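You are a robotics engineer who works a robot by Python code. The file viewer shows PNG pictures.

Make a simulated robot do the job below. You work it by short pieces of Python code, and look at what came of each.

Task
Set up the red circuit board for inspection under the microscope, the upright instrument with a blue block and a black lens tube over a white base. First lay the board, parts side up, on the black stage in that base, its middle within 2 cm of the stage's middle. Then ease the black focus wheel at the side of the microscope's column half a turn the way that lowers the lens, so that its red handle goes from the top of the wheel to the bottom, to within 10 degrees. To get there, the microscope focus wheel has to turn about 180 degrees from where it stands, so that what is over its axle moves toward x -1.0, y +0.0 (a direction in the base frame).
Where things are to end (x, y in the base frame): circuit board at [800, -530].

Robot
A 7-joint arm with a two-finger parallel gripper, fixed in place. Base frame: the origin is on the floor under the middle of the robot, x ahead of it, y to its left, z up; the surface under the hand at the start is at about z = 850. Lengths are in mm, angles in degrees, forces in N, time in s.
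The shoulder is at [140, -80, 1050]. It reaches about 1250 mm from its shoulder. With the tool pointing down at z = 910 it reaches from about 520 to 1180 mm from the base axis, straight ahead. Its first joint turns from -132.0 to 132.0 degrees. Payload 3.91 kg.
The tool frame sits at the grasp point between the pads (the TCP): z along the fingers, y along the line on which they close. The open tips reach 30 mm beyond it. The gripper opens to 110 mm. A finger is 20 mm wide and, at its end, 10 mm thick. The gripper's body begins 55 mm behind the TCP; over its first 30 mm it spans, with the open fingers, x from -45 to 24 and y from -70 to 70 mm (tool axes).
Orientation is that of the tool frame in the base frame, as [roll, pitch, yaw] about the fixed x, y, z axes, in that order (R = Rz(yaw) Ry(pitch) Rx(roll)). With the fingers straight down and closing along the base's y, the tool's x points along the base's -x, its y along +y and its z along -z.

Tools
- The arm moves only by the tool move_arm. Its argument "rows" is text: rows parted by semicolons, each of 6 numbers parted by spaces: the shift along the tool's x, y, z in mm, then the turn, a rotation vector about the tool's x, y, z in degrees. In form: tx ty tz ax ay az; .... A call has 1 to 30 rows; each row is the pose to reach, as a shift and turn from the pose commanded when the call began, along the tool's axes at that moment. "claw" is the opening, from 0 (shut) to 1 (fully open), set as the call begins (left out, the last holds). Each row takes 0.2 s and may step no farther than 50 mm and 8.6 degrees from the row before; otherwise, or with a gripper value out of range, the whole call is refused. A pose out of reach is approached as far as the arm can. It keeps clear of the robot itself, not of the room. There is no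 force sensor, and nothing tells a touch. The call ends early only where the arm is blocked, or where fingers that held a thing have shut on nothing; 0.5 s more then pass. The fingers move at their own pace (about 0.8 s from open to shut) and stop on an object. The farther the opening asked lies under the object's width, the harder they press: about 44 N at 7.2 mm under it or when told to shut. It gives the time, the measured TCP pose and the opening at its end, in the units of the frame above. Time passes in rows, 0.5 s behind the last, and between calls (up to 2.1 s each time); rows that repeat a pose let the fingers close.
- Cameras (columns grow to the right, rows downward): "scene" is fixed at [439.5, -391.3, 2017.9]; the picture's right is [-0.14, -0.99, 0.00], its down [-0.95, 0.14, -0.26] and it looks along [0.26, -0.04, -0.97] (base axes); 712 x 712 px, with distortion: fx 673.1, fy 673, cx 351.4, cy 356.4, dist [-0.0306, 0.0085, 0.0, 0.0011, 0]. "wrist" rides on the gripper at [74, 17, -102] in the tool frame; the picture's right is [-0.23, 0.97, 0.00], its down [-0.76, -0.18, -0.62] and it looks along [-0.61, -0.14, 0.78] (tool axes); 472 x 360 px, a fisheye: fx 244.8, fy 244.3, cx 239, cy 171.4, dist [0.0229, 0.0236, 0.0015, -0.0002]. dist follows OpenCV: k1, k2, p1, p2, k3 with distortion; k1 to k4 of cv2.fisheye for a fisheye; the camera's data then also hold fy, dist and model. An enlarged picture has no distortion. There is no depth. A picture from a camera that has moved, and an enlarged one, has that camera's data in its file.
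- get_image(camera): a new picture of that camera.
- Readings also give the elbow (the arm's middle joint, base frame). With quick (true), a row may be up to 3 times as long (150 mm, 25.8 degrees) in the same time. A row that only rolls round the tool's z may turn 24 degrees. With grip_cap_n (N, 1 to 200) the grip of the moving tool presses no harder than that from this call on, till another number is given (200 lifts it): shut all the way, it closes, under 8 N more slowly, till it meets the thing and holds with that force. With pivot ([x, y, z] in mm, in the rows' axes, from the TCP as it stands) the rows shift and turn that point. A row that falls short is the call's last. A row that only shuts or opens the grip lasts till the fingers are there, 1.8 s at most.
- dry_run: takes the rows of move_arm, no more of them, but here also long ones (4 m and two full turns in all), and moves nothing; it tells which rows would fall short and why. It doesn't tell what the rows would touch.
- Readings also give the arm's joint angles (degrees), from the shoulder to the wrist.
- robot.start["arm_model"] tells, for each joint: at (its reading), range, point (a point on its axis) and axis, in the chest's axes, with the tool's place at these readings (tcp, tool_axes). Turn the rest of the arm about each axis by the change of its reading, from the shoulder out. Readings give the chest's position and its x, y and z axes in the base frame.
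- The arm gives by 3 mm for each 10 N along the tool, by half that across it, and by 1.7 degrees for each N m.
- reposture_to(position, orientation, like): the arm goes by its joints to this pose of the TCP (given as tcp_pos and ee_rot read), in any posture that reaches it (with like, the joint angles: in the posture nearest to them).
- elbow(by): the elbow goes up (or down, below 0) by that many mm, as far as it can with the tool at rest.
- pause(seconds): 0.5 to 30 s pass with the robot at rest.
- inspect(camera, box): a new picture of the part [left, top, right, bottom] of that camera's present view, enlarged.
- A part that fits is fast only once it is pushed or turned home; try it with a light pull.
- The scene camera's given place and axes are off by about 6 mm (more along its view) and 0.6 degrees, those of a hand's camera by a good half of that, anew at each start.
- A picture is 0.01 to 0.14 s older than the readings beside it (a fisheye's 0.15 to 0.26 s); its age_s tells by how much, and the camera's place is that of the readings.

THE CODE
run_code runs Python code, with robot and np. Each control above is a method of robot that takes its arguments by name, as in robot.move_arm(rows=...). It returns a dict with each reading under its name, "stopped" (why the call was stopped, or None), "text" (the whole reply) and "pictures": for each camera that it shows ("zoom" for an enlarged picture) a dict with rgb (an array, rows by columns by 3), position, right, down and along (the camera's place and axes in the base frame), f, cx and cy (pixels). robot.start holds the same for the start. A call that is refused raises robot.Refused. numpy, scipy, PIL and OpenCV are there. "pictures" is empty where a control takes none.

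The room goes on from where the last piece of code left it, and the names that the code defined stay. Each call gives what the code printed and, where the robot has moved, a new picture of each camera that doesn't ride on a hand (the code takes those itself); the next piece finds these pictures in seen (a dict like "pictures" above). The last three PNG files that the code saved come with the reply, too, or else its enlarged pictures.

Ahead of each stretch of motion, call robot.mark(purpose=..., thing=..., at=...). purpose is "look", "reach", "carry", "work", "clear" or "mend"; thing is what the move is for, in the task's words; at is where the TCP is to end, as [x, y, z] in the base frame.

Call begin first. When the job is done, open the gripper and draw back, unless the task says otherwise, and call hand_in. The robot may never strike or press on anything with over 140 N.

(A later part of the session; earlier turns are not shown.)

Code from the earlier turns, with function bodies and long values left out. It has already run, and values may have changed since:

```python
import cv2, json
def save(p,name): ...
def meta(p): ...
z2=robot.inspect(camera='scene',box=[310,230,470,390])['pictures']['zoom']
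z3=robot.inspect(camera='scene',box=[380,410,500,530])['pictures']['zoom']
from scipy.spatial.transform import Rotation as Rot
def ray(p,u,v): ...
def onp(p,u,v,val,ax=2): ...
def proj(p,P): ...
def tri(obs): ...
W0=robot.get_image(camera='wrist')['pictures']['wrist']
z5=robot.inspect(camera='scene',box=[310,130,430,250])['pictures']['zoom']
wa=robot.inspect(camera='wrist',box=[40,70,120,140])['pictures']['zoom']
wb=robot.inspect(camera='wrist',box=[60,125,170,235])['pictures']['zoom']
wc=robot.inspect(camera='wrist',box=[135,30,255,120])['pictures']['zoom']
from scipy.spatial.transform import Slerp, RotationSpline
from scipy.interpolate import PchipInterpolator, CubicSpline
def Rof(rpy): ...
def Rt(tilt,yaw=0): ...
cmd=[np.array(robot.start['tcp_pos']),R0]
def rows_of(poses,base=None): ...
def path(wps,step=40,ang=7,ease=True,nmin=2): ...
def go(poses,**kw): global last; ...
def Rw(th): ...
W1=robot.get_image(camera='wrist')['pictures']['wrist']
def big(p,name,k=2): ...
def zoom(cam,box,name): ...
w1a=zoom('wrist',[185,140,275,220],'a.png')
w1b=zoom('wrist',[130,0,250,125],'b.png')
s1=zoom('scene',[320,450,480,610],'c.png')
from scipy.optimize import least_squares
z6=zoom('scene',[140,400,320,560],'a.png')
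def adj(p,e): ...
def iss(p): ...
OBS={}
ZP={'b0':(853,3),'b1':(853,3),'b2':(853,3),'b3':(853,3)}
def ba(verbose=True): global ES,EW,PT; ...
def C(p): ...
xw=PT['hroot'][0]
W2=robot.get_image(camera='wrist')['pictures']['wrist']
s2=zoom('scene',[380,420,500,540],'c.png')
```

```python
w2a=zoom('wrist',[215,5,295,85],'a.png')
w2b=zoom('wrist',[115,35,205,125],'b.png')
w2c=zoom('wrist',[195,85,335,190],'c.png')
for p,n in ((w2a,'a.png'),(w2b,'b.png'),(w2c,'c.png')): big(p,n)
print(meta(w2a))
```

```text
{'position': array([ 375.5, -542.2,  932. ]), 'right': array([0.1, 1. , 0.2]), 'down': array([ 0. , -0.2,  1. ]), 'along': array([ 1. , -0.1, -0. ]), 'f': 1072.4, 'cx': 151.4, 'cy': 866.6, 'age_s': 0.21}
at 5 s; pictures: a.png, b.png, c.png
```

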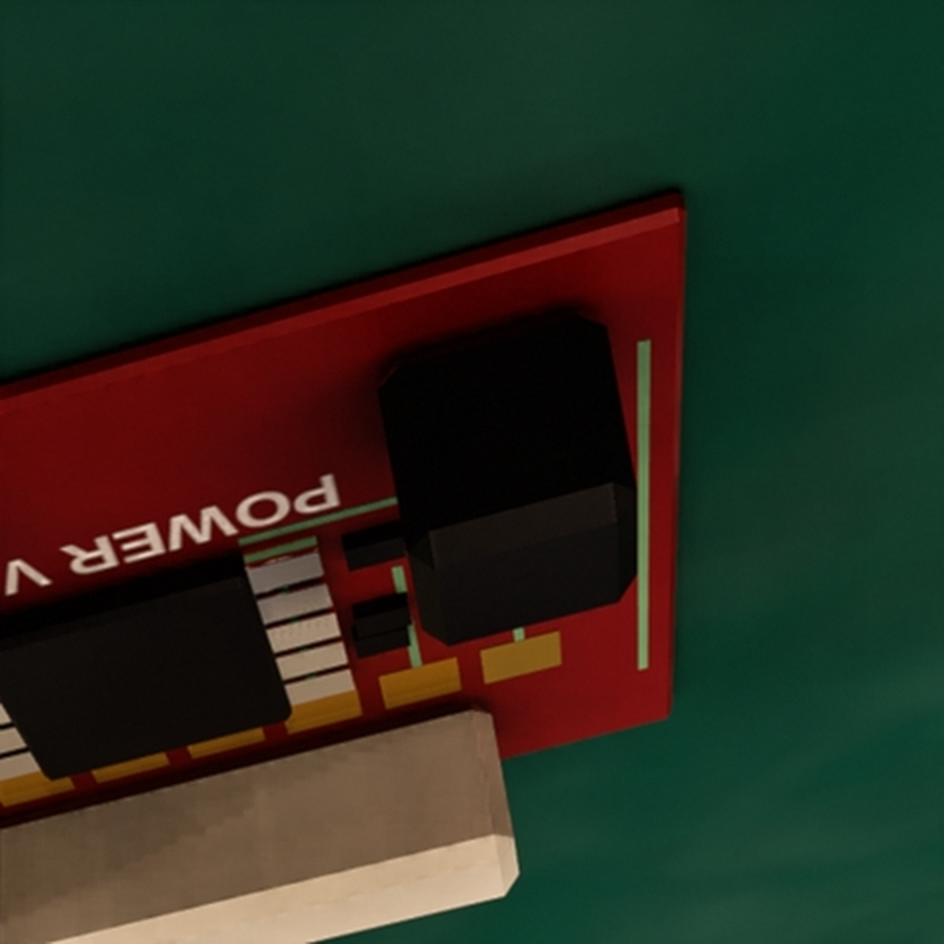

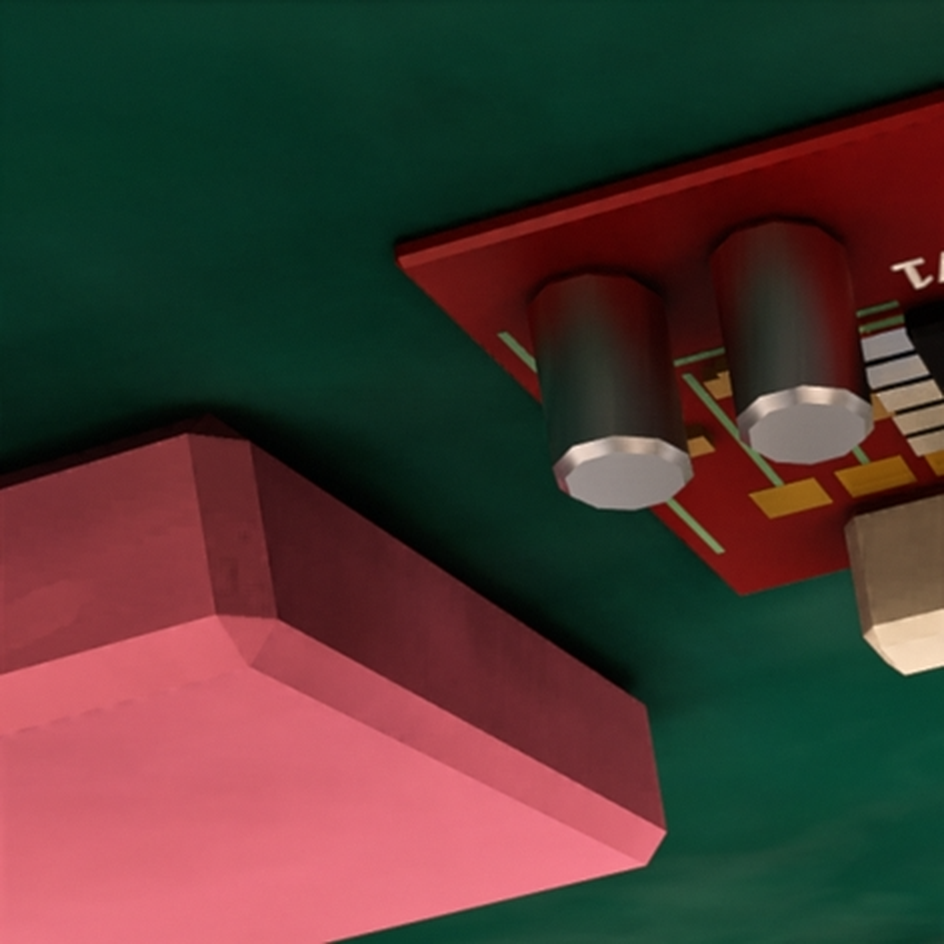

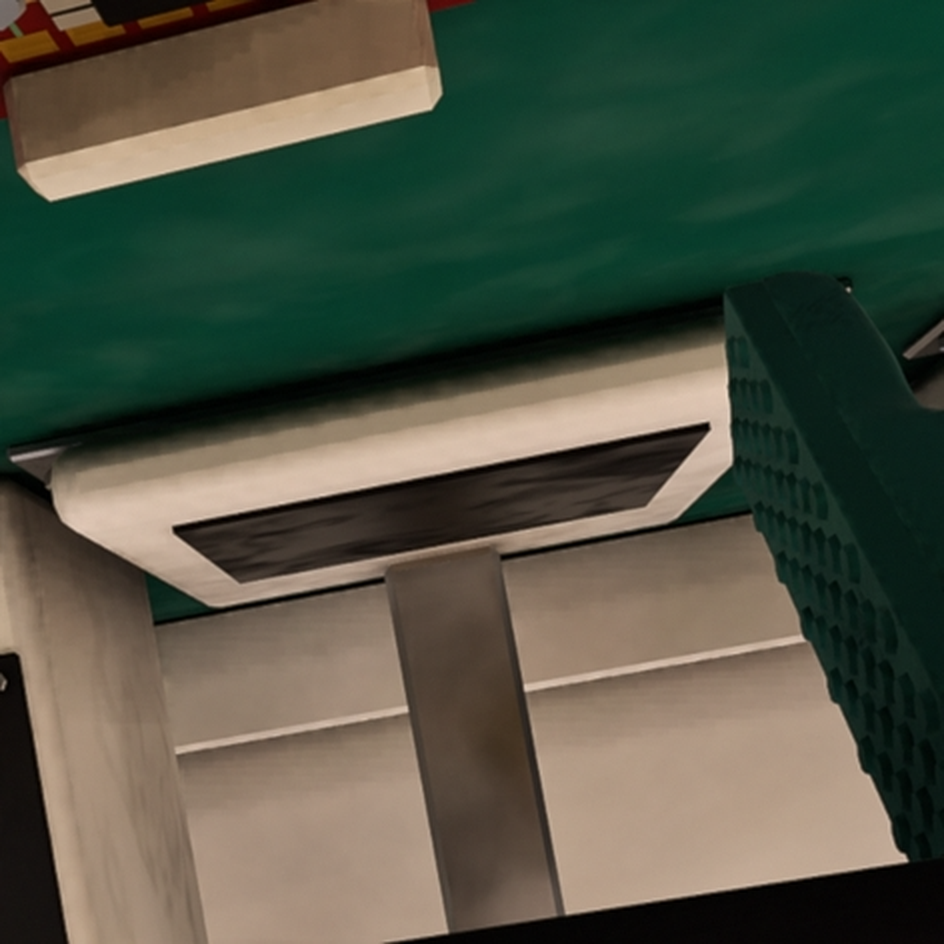

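```python
def h(p,u,v): return (p,u/2-.25,v/2-.25)
OBS['b0'].append(h(w2a,670,716)); OBS['b3'].append(h(w2a,685,211))
OBS['b1'].append(h(w2b,741,596)); OBS['b2'].append(h(w2b,396,260))
OBS['s0'].append(h(w2c,645,506)); OBS['s1'].append(h(w2c,240,583)); OBS['s2'].append(h(w2c,173,531)); OBS['s3'].append(h(w2c,711,428))
OBS['cap1']=[(z3,414,410),h(w2b,624,477),(wa,223,206)]
OBS['cap2']=[(z3,368,420),h(w2b,806,429),(wa,239,200)]
OBS['t0']=[(z3,156,328),h(w2a,643,669)]
OBS['t1']=[(z3,186,461),h(w2a,644,341)]
OBS['t2']=[(z3,401,276),h(w2b,720,553)]
for i,(a,b) in enumerate(zip([(466,236),(645,226),(648,360),(468,370),(54,366),(229,315),(262,446),(86,499)],[(193,322),(98,335),(69,257),(170,243),(413,227),(316,267),(280,187),(382,142)])): OBS['o%d'%i]=[(z6,*a),(wc,*b)]; ZP['o%d'%i]=(852,3)
for i in range(4): ZP['b%d'%i]=(852,3)
ba()
for z in (861,863,865):
    print(z,[onp(C(z3),*uv,z) for uv in [(197,309),(365,274),(278,273),(284,309)]], onp(*h(C(w2c),52,200),z),onp(*h(C(w2c),434,110),z))
print('conn base',onp(*h(C(w2a),476,709),852),onp(*h(C(w2b),853,516),852))
```

```text
cost 35.26022055361018 [ 13.48  -2.42 -29.52   0.07  -0.12   0.84] [ 4.37  6.12 -5.65  0.51 -0.12  0.2 ]
b0 [ 553.1 -509.9  849.7] [2.2 2.4 1.3] [0.4, 0.3, 0.3]
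b1 [ 557.  -590.   849.4] [2.2 2.4 1.3] [0.2, 0.2, 0.2]
b2 [ 496.6 -592.9  849.8] [2.2 2.4 1.3] [0.1, 0.1, 0.2]
b3 [ 493.2 -512.7  850. ] [2.2 2.3 1.3] [0.2, 0.2, 0.0]
s0 [ 860.6 -464.6  872.7] [2.1 2.5 1.7] [0.7, 1.8, 1.7]
s1 [ 860.  -595.7  871.8] [2.1 2.4 1.7] [1.0, 1.6, 1.5]
s2 [ 738.6 -595.2  872.3] [2.  2.4 1.4] [0.1, 0.9, 0.5, 0.9]
s3 [ 738.9 -464.3  873.5] [2.1 2.4 1.4] [0.0, 1.1, 0.1, 1.0]
htip [ 914.8 -432.7 1208. ] [1.8 2.4 1.8] [0.8, 0.8]
hroot [ 914.6 -480.6 1207.6] [1.8 2.4 1.8] [0.5, 0.5]
cap1 [ 506.3 -582.5  863. ] [2.2 2.4 1.4] [0.5, 0.4, 0.1]
cap2 [ 505.6 -568.5  863. ] [2.2 2.4 1.4] [0.3, 0.4, 0.4]
t0 [ 543.1 -512.6  850.1] [2.2 2.4 1.4] [0.1, 0.1]
t1 [ 503.3 -514.5  850.1] [2.2 2.4 1.4] [0.0, 0.0]
t2 [ 546.8 -588.1  849.7] [2.2 2.4 1.4] [0.1, 0.1]
o0 [ 611.6 -256.4  851.8] [2.3 2.5 2.1] [0.0, 0.0]
o1 [ 603.6 -336.8  850.2] [2.3 2.4 2. ] [0.4, 0.4]
o2 [ 543.8 -329.9  850.9] [2.3 2.4 2. ] [0.2, 0.2]
o3 [ 552.  -250.   851.6] [2.4 2.5 2.1] [0.2, 0.2]
o4 [582.9 -67.8 852.8] [2.5 2.6 2.4] [0.2, 0.2]
o5 [ 593.2 -147.2  852.8] [2.4 2.5 2.3] [0.2, 0.2]
o6 [ 533.6 -155.9  852.6] [2.4 2.5 2.2] [0.3, 0.3]
o7 [523.1 -76.7 851.9] [2.5 2.6 2.4] [0.2, 0.2]
861 [array([ 545.7, -524.7,  861. ]), array([ 548. , -575.9,  861. ]), array([ 552.4, -550.4,  861. ]), array([ 541.6, -550.2,  861. ])] [ 556.1 -574.5  861. ] [ 554.9 -525.8  861. ]
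863 [array([ 545.5, -524.5,  863. ]), array([ 547.8, -575.6,  863. ]), array([ 552.2, -550.2,  863. ]), array([ 541.5, -549.9,  863. ])] [ 551.4 -573.5  863. ] [ 550.2 -526.1  863. ]
865 [array([ 545.3, -524.3,  865. ]), array([ 547.6, -575.3,  865. ]), array([ 552. , -549.9,  865. ]), array([ 541.3, -549.7,  865. ])] [ 546.6 -572.6  865. ] [ 545.5 -526.5  865. ]
conn base [ 539.6 -526.5  852. ] [ 541.2 -573.9  852. ]
at 5 s; pictures: none, as the robot has not moved
```

```python
rr=robot.get_image(camera='wrist'); W2b=rr['pictures']['wrist']; print({k:v for k,v in rr.items() if k!='pictures'})
with np.printoptions(precision=4): print(meta(W2)); print(meta(W2b)); print(meta(W0))
g=lambda p:cv2.cvtColor(p['rgb'],cv2.COLOR_RGB2GRAY).astype(np.float32)
print(cv2.phaseCorrelate(g(W2)[10:100,140:300],g(W2b)[10:100,140:300]))
for o in (h(w2a,670,716),h(w2a,685,211),h(w2b,396,260)):
    a,d=ray(*o); print(proj(W2,a+100*d)*2+.5)
```

```text
{'stopped': None, 'text': 'taken', 'taken': ''}
{'position': array([ 375.5, -542.2,  932. ]), 'right': array([0.1028, 0.9789, 0.1765]), 'down': array([ 0.0257, -0.1801,  0.9833]), 'along': array([ 0.9944, -0.0965, -0.0436]), 'f': 244.8, 'cx': 239.0, 'cy': 171.4, 'fy': 244.3, 'dist': array([ 0.0229,  0.0236,  0.0015, -0.0002]), 'model': 'fisheye', 'age_s': 0.21}
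{'position': array([ 375.5, -542.2,  932. ]), 'right': array([0.1028, 0.9789, 0.1765]), 'down': array([ 0.0257, -0.1801,  0.9833]), 'along': array([ 0.9944, -0.0965, -0.0436]), 'f': 244.8, 'cx': 239.0, 'cy': 171.4, 'fy': 244.3, 'dist': array([ 0.0229,  0.0236,  0.0015, -0.0002]), 'model': 'fisheye', 'age_s': 0.21}
{'position': array([ 429.3,  -37.5, 1500.2]), 'right': array([0.2263, 0.974 , 0.0003]), 'down': array([ 0.7615, -0.1771,  0.6234]), 'along': array([ 0.6073, -0.1409, -0.7818]), 'f': 244.8, 'cx': 239.0, 'cy': 171.4, 'fy': 244.3, 'dist': array([ 0.0229,  0.0236,  0.0015, -0.0002]), 'model': 'fisheye', 'age_s': 0.227}
((0.019155980089493596, -0.026357372598781126), 0.9926184737682342)
[[556.6 127.3]]
[[554.8  40. ]]
[[298.  108.2]]
at 5 s; pictures: none, as the robot has not moved
```

```python
print(robot.pause(seconds=0.5)['text'])
W2c=robot.get_image(camera='wrist')['pictures']['wrist']
with np.printoptions(precision=4): print(meta(W2c))
print(cv2.phaseCorrelate(g(W2)[10:100,140:300],g(W2c)[10:100,140:300]))
big(W2c,'w1.png')
fa=zoom('wrist',[290,90,400,200],'a.png'); fb=zoom('wrist',[85,125,195,235],'b.png'); big(fa,'a.png'); big(fb,'b.png')
```

```text
clock: 5.3
tcp_pos: [502.5, -554.4, 923.6]
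ee_rot: [179.8, 49.7, -177.6]
opening: 90.3
joint angles: [-60.7, -52.1, -114.8, 129.8, 17.8, 6.1, -93.0]
elbow: [-36.9, -484.2, 1366.8]
chest position: [140.8, 0.4, 1049.2]
chest axes: [[1.0, 0.0003, 0.0], [-0.0003, 1.0, 0.0001], [0.0, -0.0001, 1.0]]
{'position': array([ 375.6, -541.8,  932.5]), 'right': array([0.1037, 0.9789, 0.1759]), 'down': array([ 0.027 , -0.1796,  0.9834]), 'along': array([ 0.9942, -0.0973, -0.0451]), 'f': 244.8, 'cx': 239.0, 'cy': 171.4, 'fy': 244.3, 'dist': array([ 0.0229,  0.0236,  0.0015, -0.0002]), 'model': 'fisheye', 'age_s': 0.223}
((3.1617707316885912, 6.406120764259697), 0.8321804666519165)
at 5 s; pictures: scene, w1.png, a.png, b.png
```

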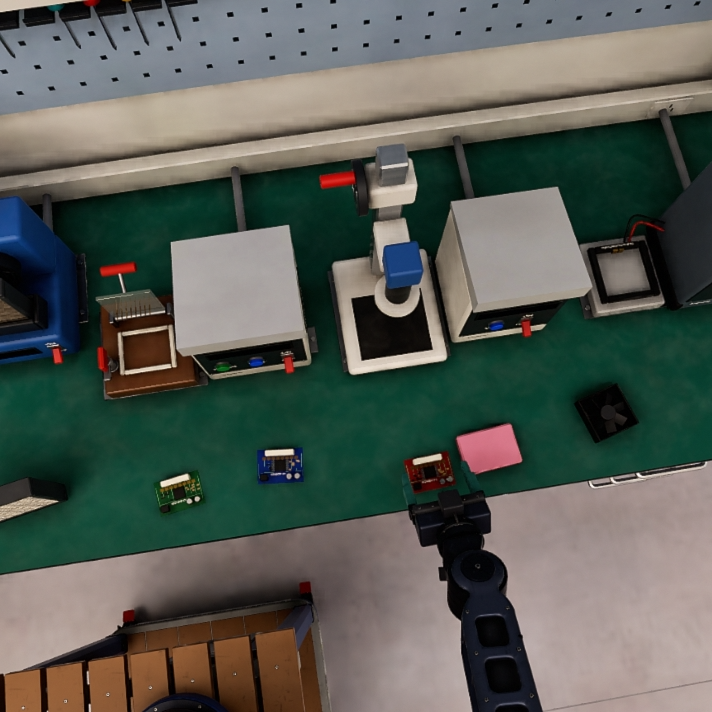

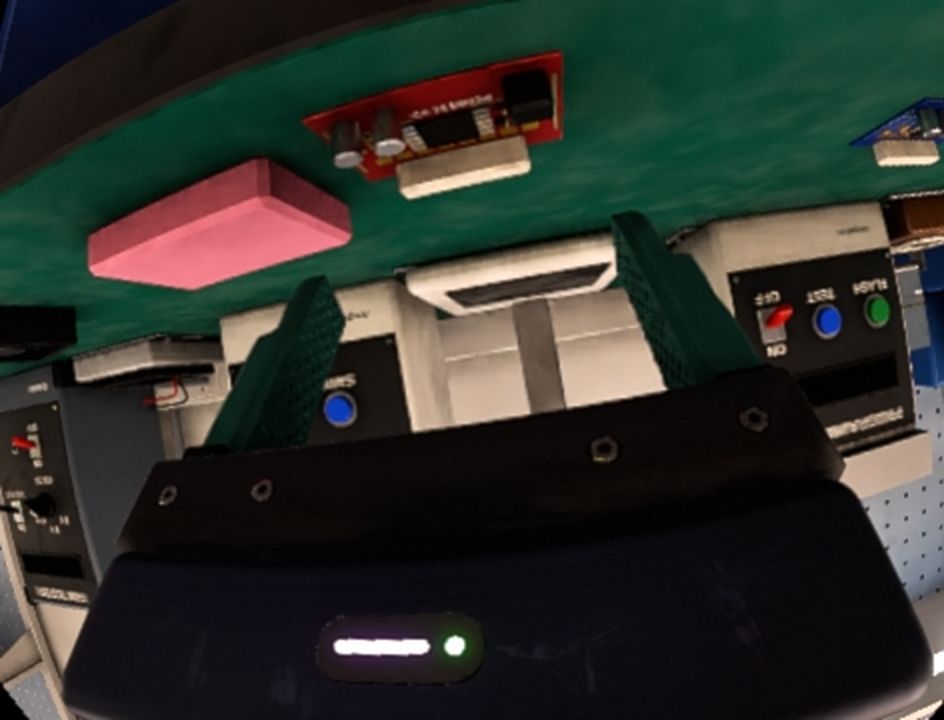

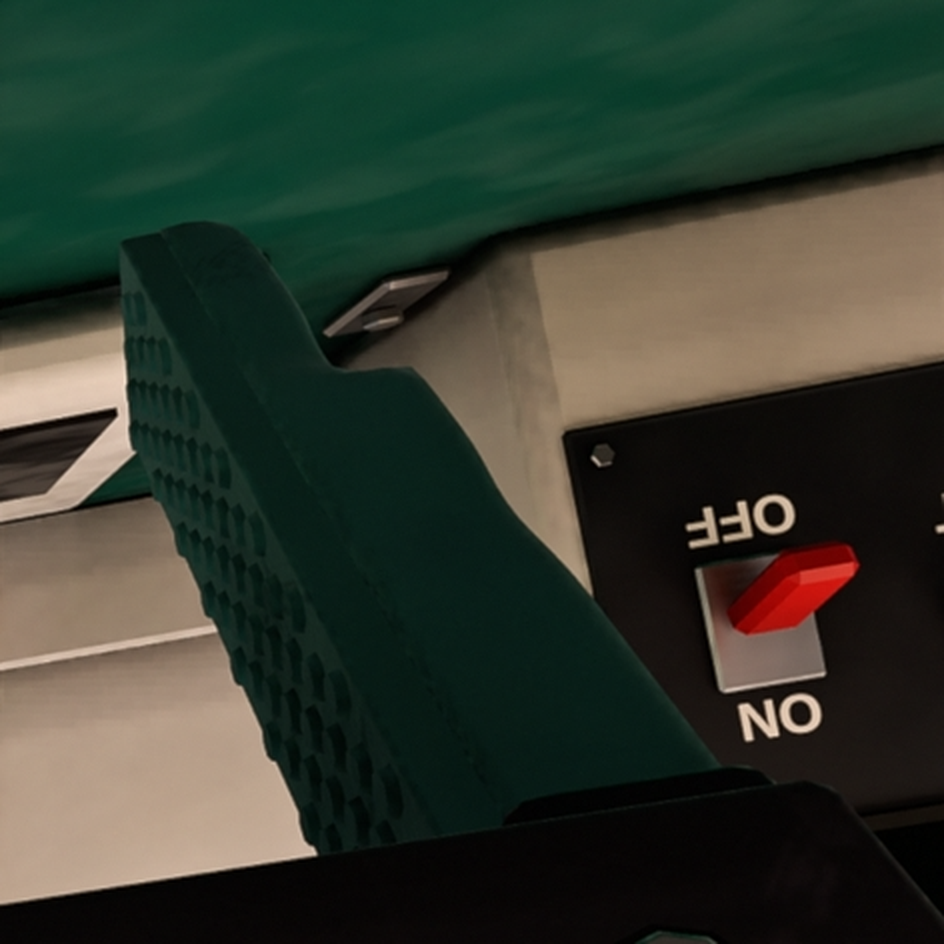

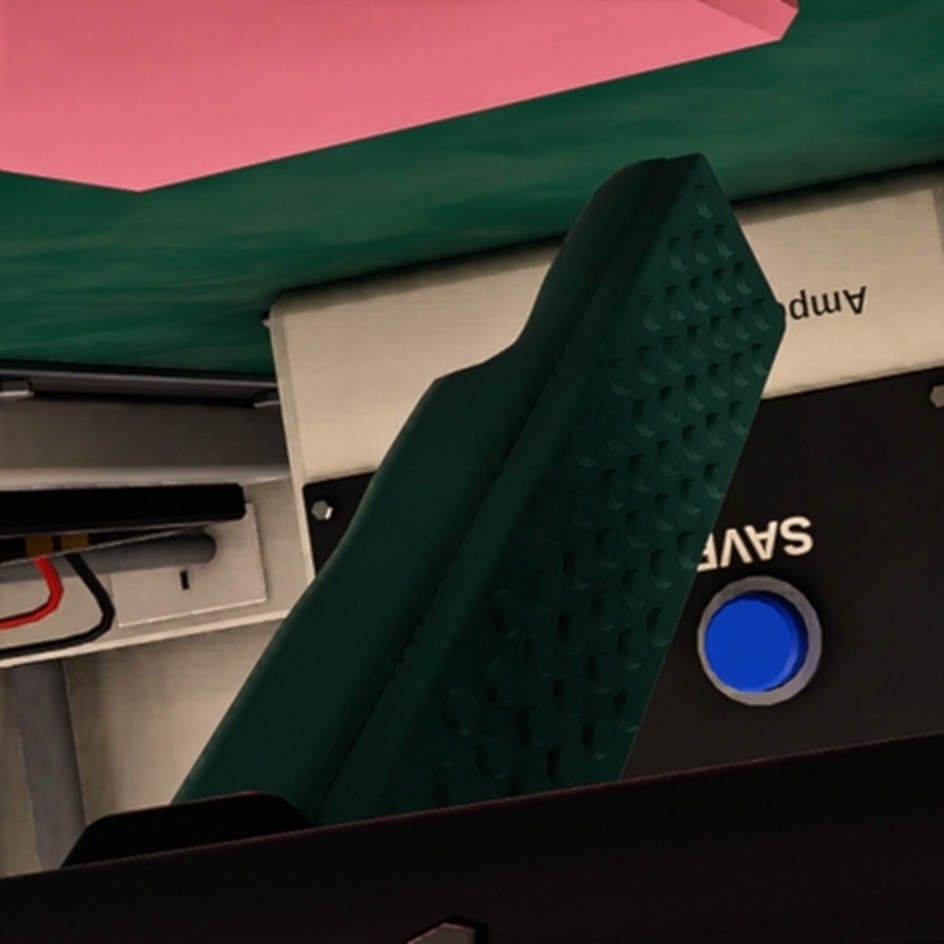

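```python
w3a=zoom('wrist',[215,15,300,100],'a.png')
w3b=zoom('wrist',[135,35,225,125],'b.png')
w3c=zoom('wrist',[195,85,335,190],'c.png')
for p,n in ((w3a,'a.png'),(w3b,'b.png'),(w3c,'c.png')): big(p,n)
```

```text
at 5 s; pictures: a.png, b.png, c.png
```

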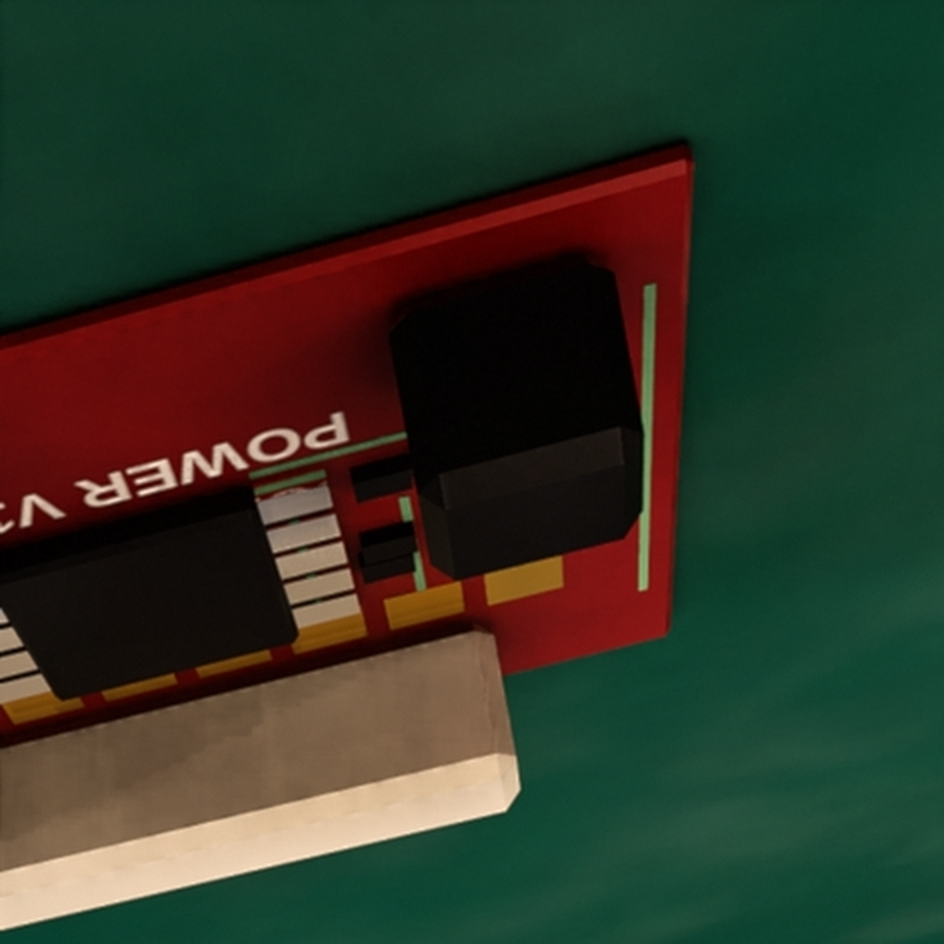

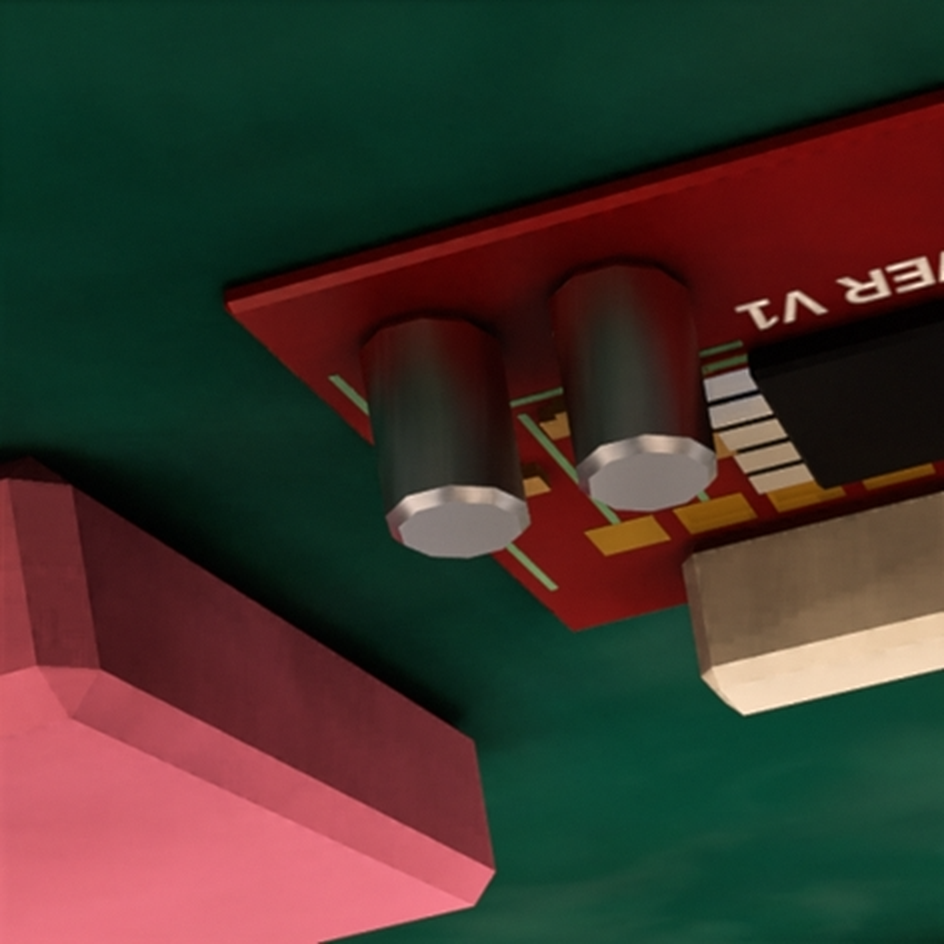

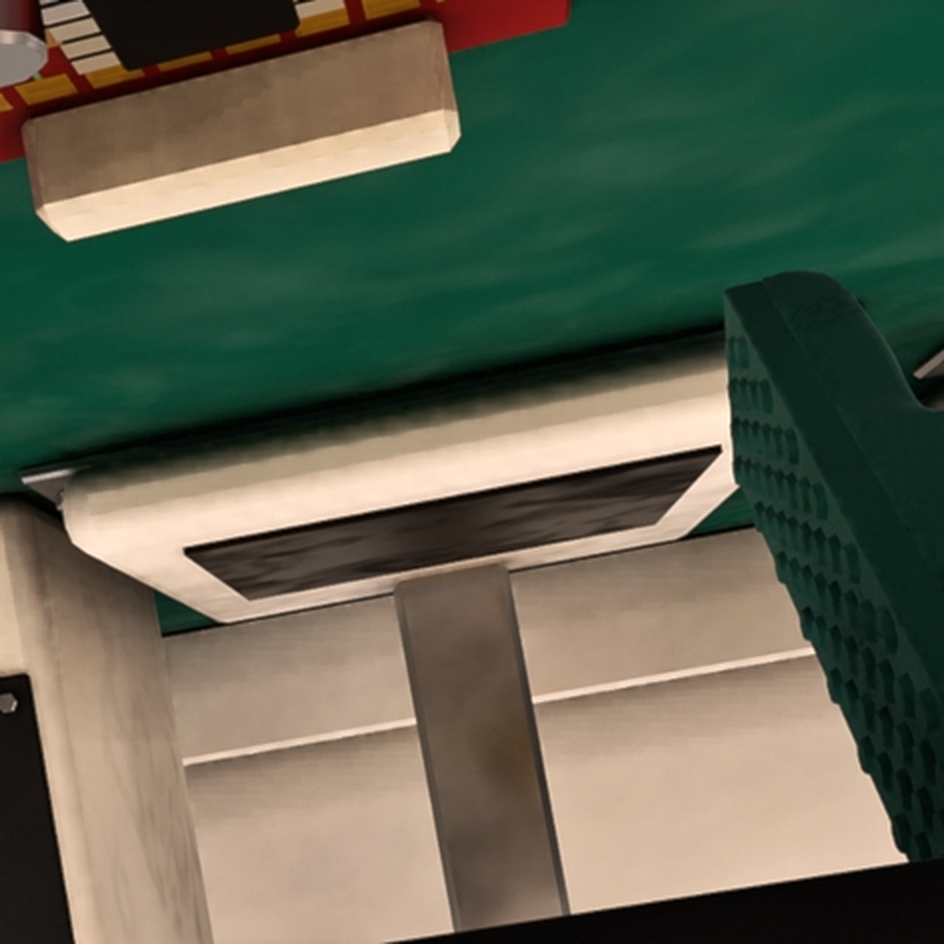

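```python
for n in OBS: OBS[n]=[o for o in OBS[n] if not any(o[0] is q for q in (w2a,w2b,w2c))]
OBS['b0'].append(h(w3a,667,636)); OBS['b3'].append(h(w3a,692,163))
OBS['b1'].append(h(w3b,574,631)); OBS['b2'].append(h(w3b,225,305))
OBS['s0'].append(h(w3c,655,524)); OBS['s1'].append(h(w3c,248,600)); OBS['s2'].append(h(w3c,184,552)); OBS['s3'].append(h(w3c,722,450))
OBS['cap1'].append(h(w3b,458,527)); OBS['cap2'].append(h(w3b,647,478))
OBS['t0'].append(h(w3a,643,590)); OBS['t1'].append(h(w3a,650,285)); OBS['t2'].append(h(w3b,554,589))
# tool-frame points: (picture,u,v,tool pose, function of the shape numbers)
pose1=(np.array([487.8,-450.6,1173.5]),Rof([179.7,48,-177.5])); pose2=(np.array([502.5,-554.7,923.2]),Rof([179.8,49.8,-177.6])); pose3=(np.array([502.5,-554.4,923.6]),Rof([179.8,49.7,-177.6]))
TOBS=[]
def scr(sx,k): return lambda q: np.array([sx*q[0],[q[1],q[2],-q[2],-q[1]][k],q[3]])
for k,uv in enumerate([(236,524),(314,507),(502,467),(578,452)]): TOBS.append(((s2,*uv),pose2,scr(-1,k)))
for k,uv in enumerate([(157,317),(235,301),(421,261),(498,245)]): TOBS.append(((s1,*uv),pose1,scr(-1,k)))
for k,uv in enumerate([(754,419),(604,449),(261,490),(168,495)]): TOBS.append((h(W2c,*uv),pose3,scr(1,k)))
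TOBS+= [(h(fb,701,152),pose3,lambda q:np.array([q[4],-q[6],q[5]])),(h(fb,787,322),pose3,lambda q:np.array([-q[4],-q[6],q[5]])),
        (h(fa,120,241),pose3,lambda q:np.array([q[4],q[6],q[5]])),(h(fa,131,447),pose3,lambda q:np.array([-q[4],q[6],q[5]]))]
Q0=np.array([13,46,25,-62,9.5,29.5,45.15]); QS=np.array([5,5,5,5,1,.7,.5])
LAG={tuple(w1a['position']):np.array([6,4,2,.7,.3,.3])}
def ba(verbose=True):
    global ES,EW,PT,EV,Q
    names=list(OBS); views=sorted({tuple(o[0]['position']) for n in names for o in OBS[n] if not iss(o[0])})
    k0=19+6*len(views)
    X0=np.concatenate([np.zeros(12),Q0,np.zeros(6*len(views))]+[tri(OBS[n])[0] for n in names])
    def prep(p,u,v):
        M=np.stack([p['right'],p['down'],p['along']],1).astype(float)
        return (p['position'],bool(iss(p)),M,np.linalg.solve(M,ray(p,u,v)[1]),-1 if iss(p) or tuple(p['position']) not in views else views.index(tuple(p['position'])))
    pre={n:[prep(*o) for o in OBS[n]] for n in names}; tp=[(prep(*o),ps,f) for o,ps,f in TOBS]
    def res(x):
        es,ew,q=x[:6],x[6:12],x[12:19]; ev=x[19:k0].reshape(-1,6)
        r=[es/np.array([5,5,9,.5,.5,.5]),ew/np.array([2.5,2.5,4,.3,.3,.3]),(q-Q0)/QS]
        for v,e in zip(views,ev): r.append(e/LAG.get(v,np.array([.5,.5,.5,.1,.1,.1])))
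        E=np.vstack([ev+ew,es,ew]); Ms=Rot.from_rotvec(E[:,3:],degrees=True).as_matrix()
        def rr(X,o,M,d,j,sig): return np.cross(X-o-M@E[j,:3],M@Ms[j]@d)/sig
        for i,n in enumerate(names):
            X=x[k0+3*i:k0+3+3*i]
            for o,s,M,d,j in pre[n]: r.append(rr(X,o,M,d,-2 if s else j,0.4 if s else 0.2+0.001*np.linalg.norm(X-o)))
            if n in ZP: r.append([(X[2]-ZP[n][0])/ZP[n][1]])
        for (o,s,M,d,j),ps,f in tp: r.append(rr(ps[0]+ps[1].apply(f(q)),o,M,d,-2 if s else -1,1.0 if s else .4))
        return np.concatenate(r)
    s=least_squares(res,X0); ES,EW,Q=s.x[:6],s.x[6:12],s.x[12:19]; sd=np.sqrt(np.diag(np.linalg.inv(s.jac.T@s.jac)))
    EV=dict(zip(views,s.x[19:k0].reshape(-1,6)))
    PT={n:s.x[k0+3*i:k0+3+3*i] for i,n in enumerate(names)}
    with np.printoptions(precision=2): print('cost',s.cost,ES,EW,Q); print(list(EV.values()))
    if verbose:
        for i,n in enumerate(names): print(n,PT[n],sd[k0+3*i:k0+3+3*i],[float(v) for v in tri([(C(p),u,v) for p,u,v in OBS[n]])[1]])
def C(p): return adj(p,ES if iss(p) else EW+EV.get(tuple(p['position']),0))
for n in ZP: ZP[n]=(852,10)
ba()
for z in (861,863,865):
    print(z,[onp(C(z3),*uv,z) for uv in [(197,309),(365,274),(278,273),(284,309)]], onp(*h(C(w3c),69,241),z),onp(*h(C(w3c),452,152),z))
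```

```text
cost 14.79684308361036 [  6.42   5.5  -18.32   0.55   0.24   0.38] [ 2.43  0.97  1.2   0.17 -0.13 -0.4 ] [ 22.53  45.63  25.08 -62.58   9.78  29.81  45.12]
[array([ 4.96,  1.36, -0.4 ,  0.34,  0.04, -0.17]), array([ 0.04,  0.04, -0.01, -0.01,  0.02, -0.01]), array([-0.06, -0.1 ,  0.02,  0.05, -0.01,  0.02])]
b0 [ 557.4 -511.5  851.4] [1.2 0.6 0.9] [0.2, 0.2, 0.1]
b1 [ 561.9 -590.6  851.5] [1.2 0.6 1. ] [0.2, 0.2, 0.3]
b2 [ 502.1 -593.7  851.8] [1.1 0.6 1. ] [0.2, 0.2, 0.1]
b3 [ 498.1 -514.5  851.5] [1.2 0.5 1. ] [0.1, 0.1, 0.0]
s0 [ 861.6 -464.9  874.2] [1.5 1.1 1.7] [0.1, 0.2, 0.1]
s1 [ 861.8 -594.9  874.6] [1.5 1.  1.6] [0.2, 0.4, 0.2]
s2 [ 741.5 -594.7  874.8] [1.3 0.8 1.2] [0.1, 0.2, 0.1, 0.1]
s3 [ 741.  -465.2  874.6] [1.3 0.8 1.3] [0.2, 0.3, 0.2, 0.2]
htip [ 914.6 -429.5 1203.6] [1.7 1.3 2.1] [0.3, 0.3]
hroot [ 914.6 -477.1 1203.8] [1.7 1.3 2.1] [0.2, 0.2]
cap1 [ 511.5 -583.3  865. ] [1.1 0.6 1. ] [0.3, 0.2, 0.2]
cap2 [ 510.7 -569.4  864.9] [1.1 0.5 0.9] [0.1, 0.2, 0.2]
t0 [ 547.5 -514.2  851.8] [1.2 0.6 1. ] [0.0, 0.0]
t1 [ 508.1 -516.3  851.8] [1.2 0.5 1. ] [0.0, 0.0]
t2 [ 551.6 -588.7  851.9] [1.2 0.6 1. ] [0.0, 0.0]
o0 [ 613.8 -260.1  850.8] [1.5 0.9 2.7] [0.0, 0.0]
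o1 [ 606.5 -339.8  849. ] [1.4 0.8 2.4] [0.5, 0.5]
o2 [ 547.1 -333.4  850. ] [1.4 0.8 2.4] [0.2, 0.2]
o3 [ 554.8 -254.2  850.3] [1.5 0.9 2.7] [0.2, 0.2]
o4 [584.2 -73.6 850.1] [1.8 1.1 4.1] [0.2, 0.2]
o5 [ 594.8 -152.2  851.1] [1.7 1.  3.3] [0.2, 0.2]
o6 [ 535.9 -161.3  850.8] [1.6 1.  3.3] [0.2, 0.2]
o7 [525.1 -82.7 848.2] [1.8 1.1 4.1] [0.0, 0.0]
861 [array([ 550.2, -526.2,  861. ]), array([ 552.8, -576.9,  861. ]), array([ 557. , -551.7,  861. ]), array([ 546.4, -551.5,  861. ])] [ 566.8 -576.3  861. ] [ 564.1 -526.8  861. ]
863 [array([ 550., -526.,  863.]), array([ 552.6, -576.6,  863. ]), array([ 556.8, -551.4,  863. ]), array([ 546.2, -551.2,  863. ])] [ 561.6 -575.3  863. ] [ 558.9 -527.1  863. ]
865 [array([ 549.8, -525.8,  865. ]), array([ 552.4, -576.3,  865. ]), array([ 556.6, -551.1,  865. ]), array([ 546., -551.,  865.])] [ 556.4 -574.3  865. ] [ 553.8 -527.5  865. ]
at 5 s; pictures: none, as the robot has not moved
```

```python
def path(wps,step=40,ang=7,nmin=2,tail=(.6,.2)):
    P=np.array([cmd[0]]+[w[0] for w in wps],float); Rs=Rot.concatenate([cmd[1]]+[w[1] for w in wps])
    d=[max(np.linalg.norm(P[i+1]-P[i])/(wps[i][2] if len(wps[i])>2 else step),np.degrees((Rs[i].inv()*Rs[i+1]).magnitude())/ang,1e-3) for i in range(len(wps))]
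    s=np.r_[0,np.cumsum(d)]; f=PchipInterpolator(s,P); g=Slerp(s,Rs)
    n=max(0,int(np.ceil(s[-1]-.5-sum(tail))))
    while True:
        w=np.r_[.5,np.ones(n),tail]
        t=np.minimum(np.cumsum(w)/w.sum()*s[-1],s[-1])
        out=[(f(x),g(x)) for x in t]; al=[tuple(cmd)]+out
        if all(np.linalg.norm(al[i+1][0]-al[i][0])<49.5 and np.degrees((al[i][1].inv()*al[i+1][1]).magnitude())<8.5 for i in range(len(out))): return out
        n+=1
Rg=Rt(55,3.1)
tg=np.array([551.2,-551.2,854.2])-Rg.apply([9.8,0,29.8]); print(tg)
robot.mark(purpose='reach',thing='red circuit board',at=[float(v) for v in tg.round(1)])
ps=path([(tg+[-5,0,16],Rt(54,3.1),20),(tg+[-.3,.3,1.2],Rg,10)]); print(len(ps))
print(robot.dry_run(rows=rows_of(ps))['text'])
r=go(ps,claw=0.6)
W4=robot.get_image(camera='wrist')['pictures']['wrist']; big(W4,'w1.png')
w4a=zoom('wrist',[150,75,320,185],'a.png'); big(w4a,'a.png')
s3=zoom('scene',[380,410,500,530],'c.png')
```

```text
[ 532.4 -552.2  879.3]
6
every row is in reach
clock: 6.8
tcp_pos: [532.3, -550.4, 879.3]
ee_rot: [179.9, 54.9, -177.0]
opening: 66.1
joint angles: [-62.7, -62.9, -114.8, 128.5, 14.2, 0.6, -95.8]
elbow: [-46.3, -532.8, 1280.3]
joints allow a turn about the tool's z of: [360.0, -250.0]
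chest position: [140.8, 0.4, 1049.2]
chest axes: [[1.0, 0.0003, 0.0], [-0.0003, 1.0, 0.0001], [0.0, -0.0001, 1.0]]
cmd [ 532.1 -551.9  880.5] [-180.    55.  -176.9] stopped None
at 7 s; pictures: scene, w1.png, a.png, c.png
```

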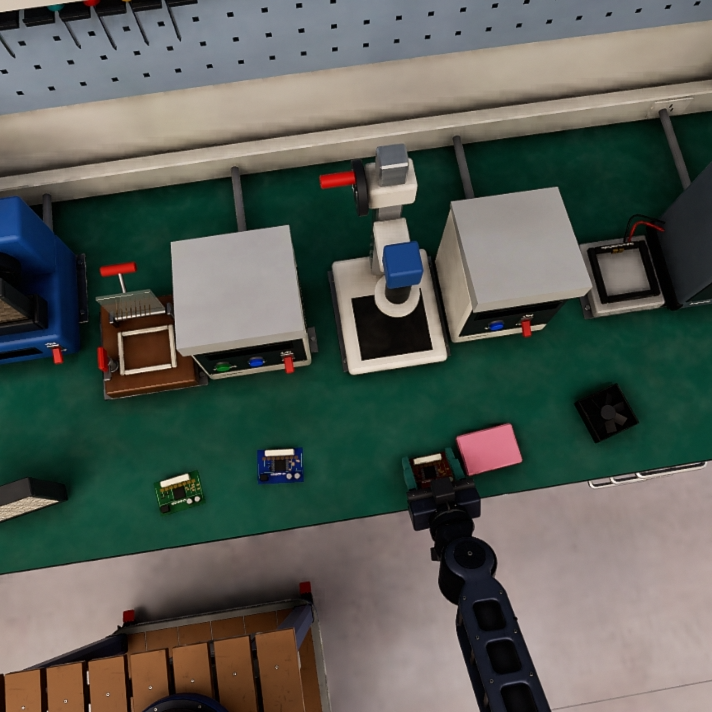

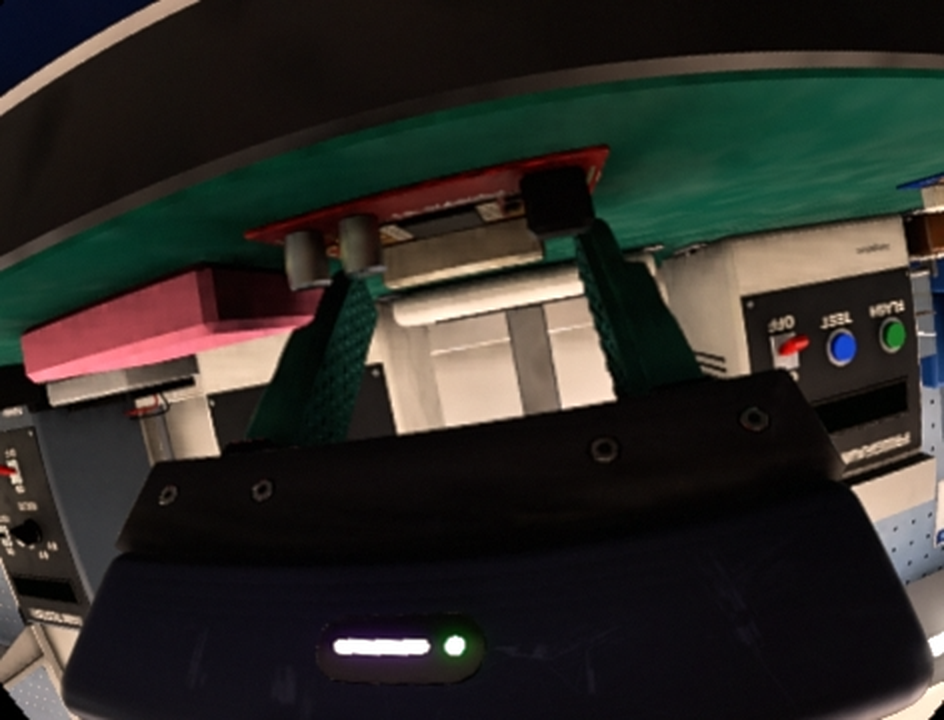

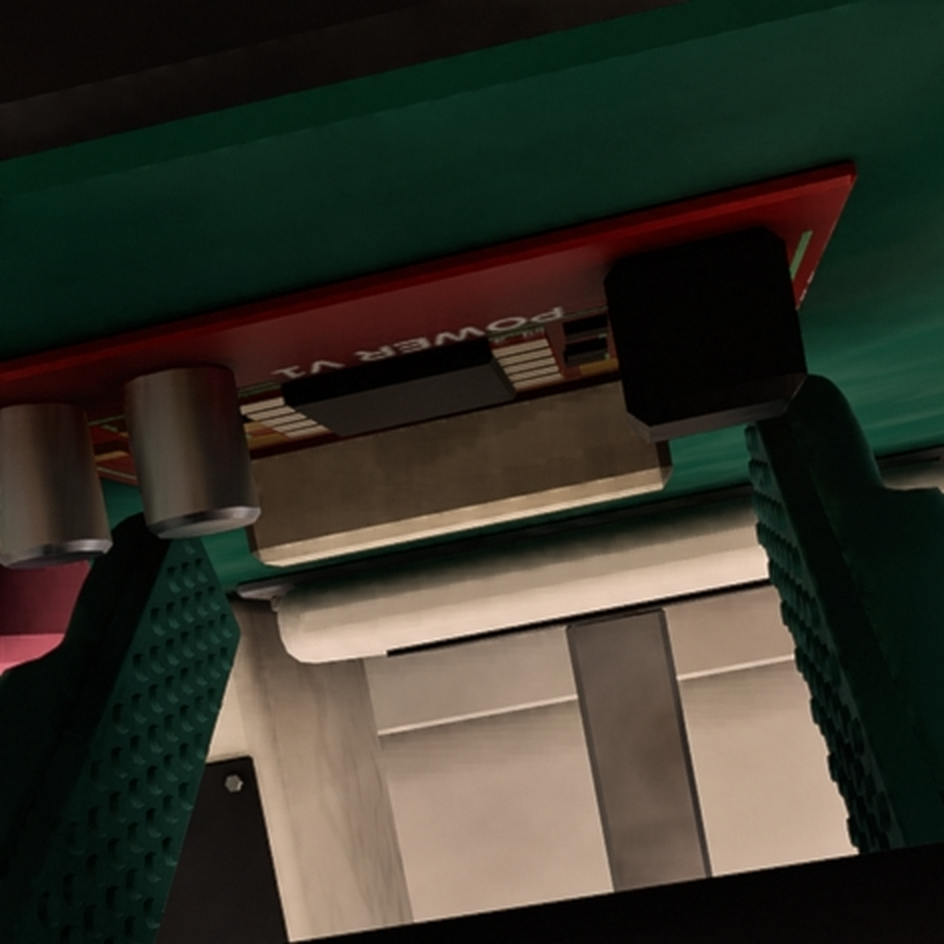

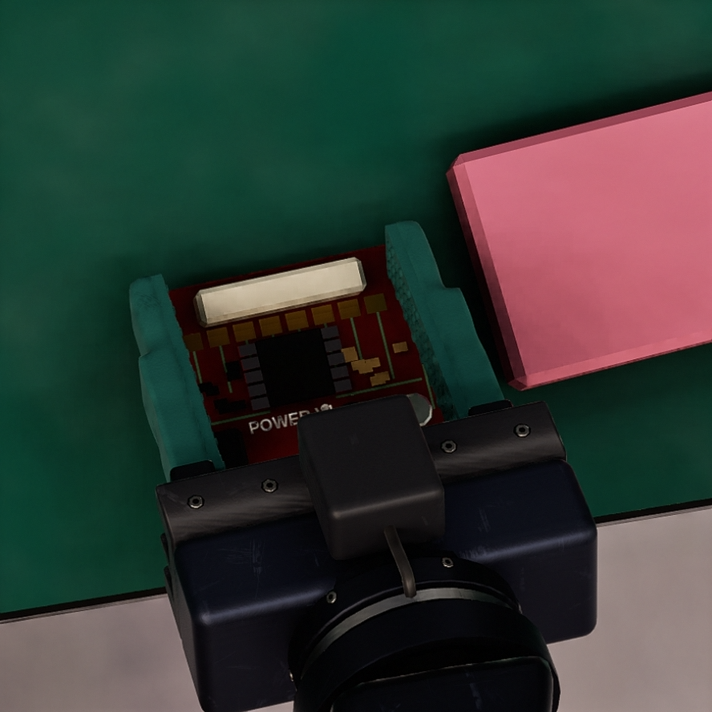

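```python
pp=np.array(r['tcp_pos']);RR=Rof(r['ee_rot'])
print(proj(C(w4a),[pp+RR.apply([9.8,s*33,29.8]) for s in (-1,1)]+[PT['b3']])*2)
r=go([(cmd[0]+[0,-.8,-.4],cmd[1])],claw=0,grip_cap_n=22)
w5a=zoom('wrist',[120,60,320,185],'a.png'); big(w5a,'a.png')
s3=zoom('scene',[380,410,500,530],'c.png')
```

```text
[[209.5 487. ]
 [769.2 370.6]
 [892.  176.1]]
clock: 8.3
tcp_pos: [532.3, -550.8, 879.7]
ee_rot: [179.9, 54.8, -176.9]
opening: 49.1
joint angles: [-62.7, -62.8, -114.8, 128.5, 14.1, 0.7, -95.8]
elbow: [-46.3, -532.8, 1280.3]
joints allow a turn about the tool's z of: [360.0, -250.0]
chest position: [140.8, 0.5, 1049.2]
chest axes: [[1.0, 0.0003, 0.0], [-0.0003, 1.0, 0.0001], [0.0, -0.0001, 1.0]]
cmd [ 532.1 -552.7  880.1] [-180.    55.  -176.9] stopped None
at 8 s; pictures: scene, a.png, c.png
```

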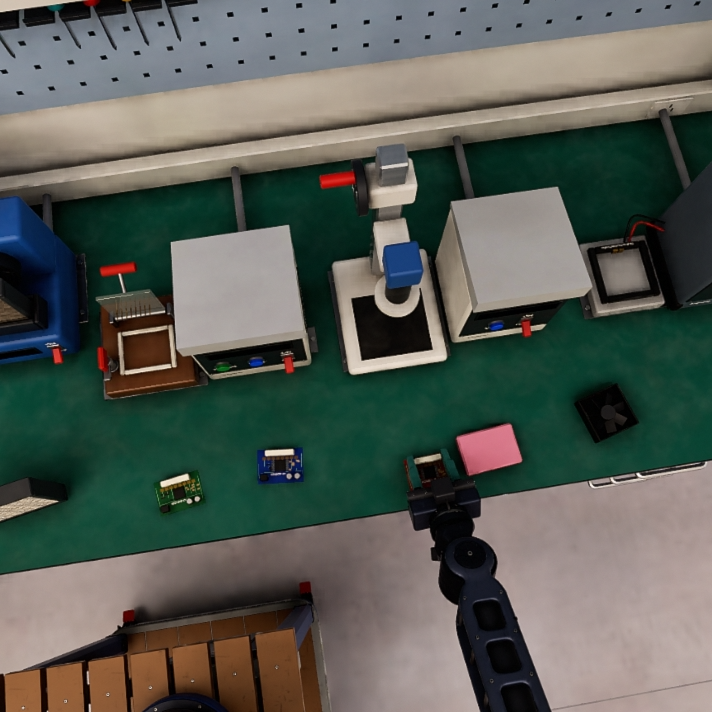

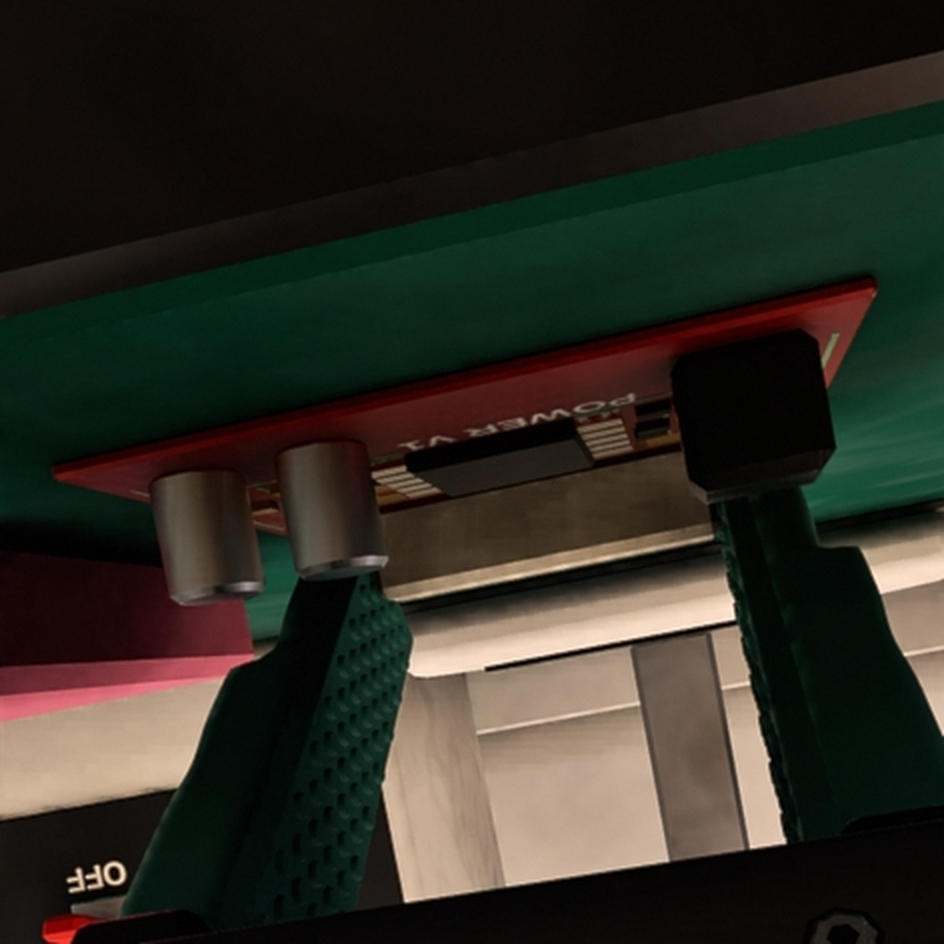

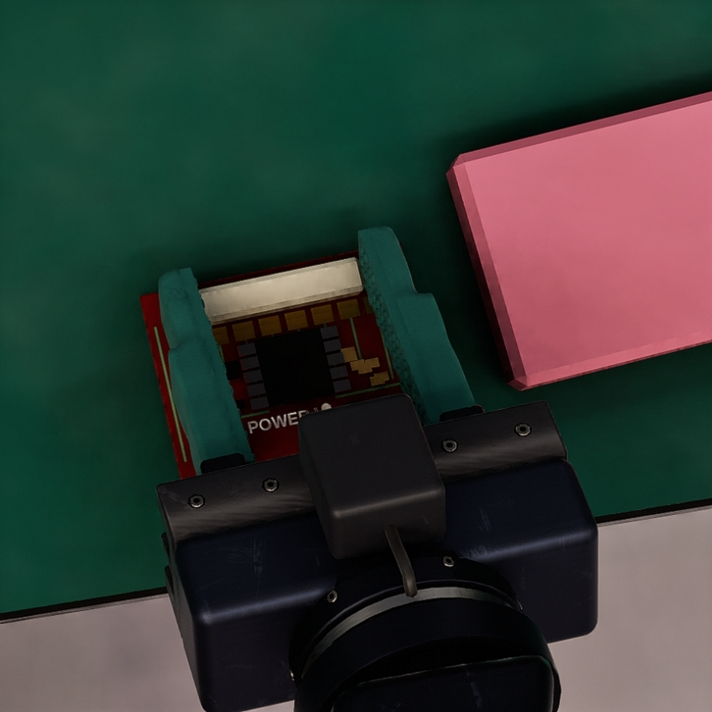

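```python
robot.mark(purpose='carry',thing='red circuit board',at=[803,-528.5,904.5])
ps=path([((538,-552,905),Rt(55,3.1),16),((585,-545,932),Rt(55,2),30),((690,-532,927),Rt(55,0),34)]); print(len(ps))
print(robot.dry_run(rows=rows_of(ps))['text'])
r=go(ps)
W6=robot.get_image(camera='wrist')['pictures']['wrist']; big(W6,'w1.png')
w6a=zoom('wrist',[120,60,320,185],'a.png'); big(w6a,'a.png')
s4=zoom('scene',[320,270,500,450],'c.png')
```

```text
9
every row is in reach
clock: 10.7
tcp_pos: [689.4, -532.1, 926.1]
ee_rot: [179.6, 55.1, 179.7]
opening: 49.0
joint angles: [-80.3, -58.7, -114.3, 120.9, 22.9, -6.9, -89.1]
elbow: [99.9, -553.7, 1313.8]
joints allow a turn about the tool's z of: [320.0, -190.0]
chest position: [140.8, 0.4, 1049.2]
chest axes: [[1.0, 0.0003, 0.0], [-0.0003, 1.0, 0.0001], [0.0, -0.0001, 1.0]]
cmd [ 690. -532.  927.] [-180.   55. -180.] stopped None
at 11 s; pictures: scene, w1.png, a.png, c.png
```

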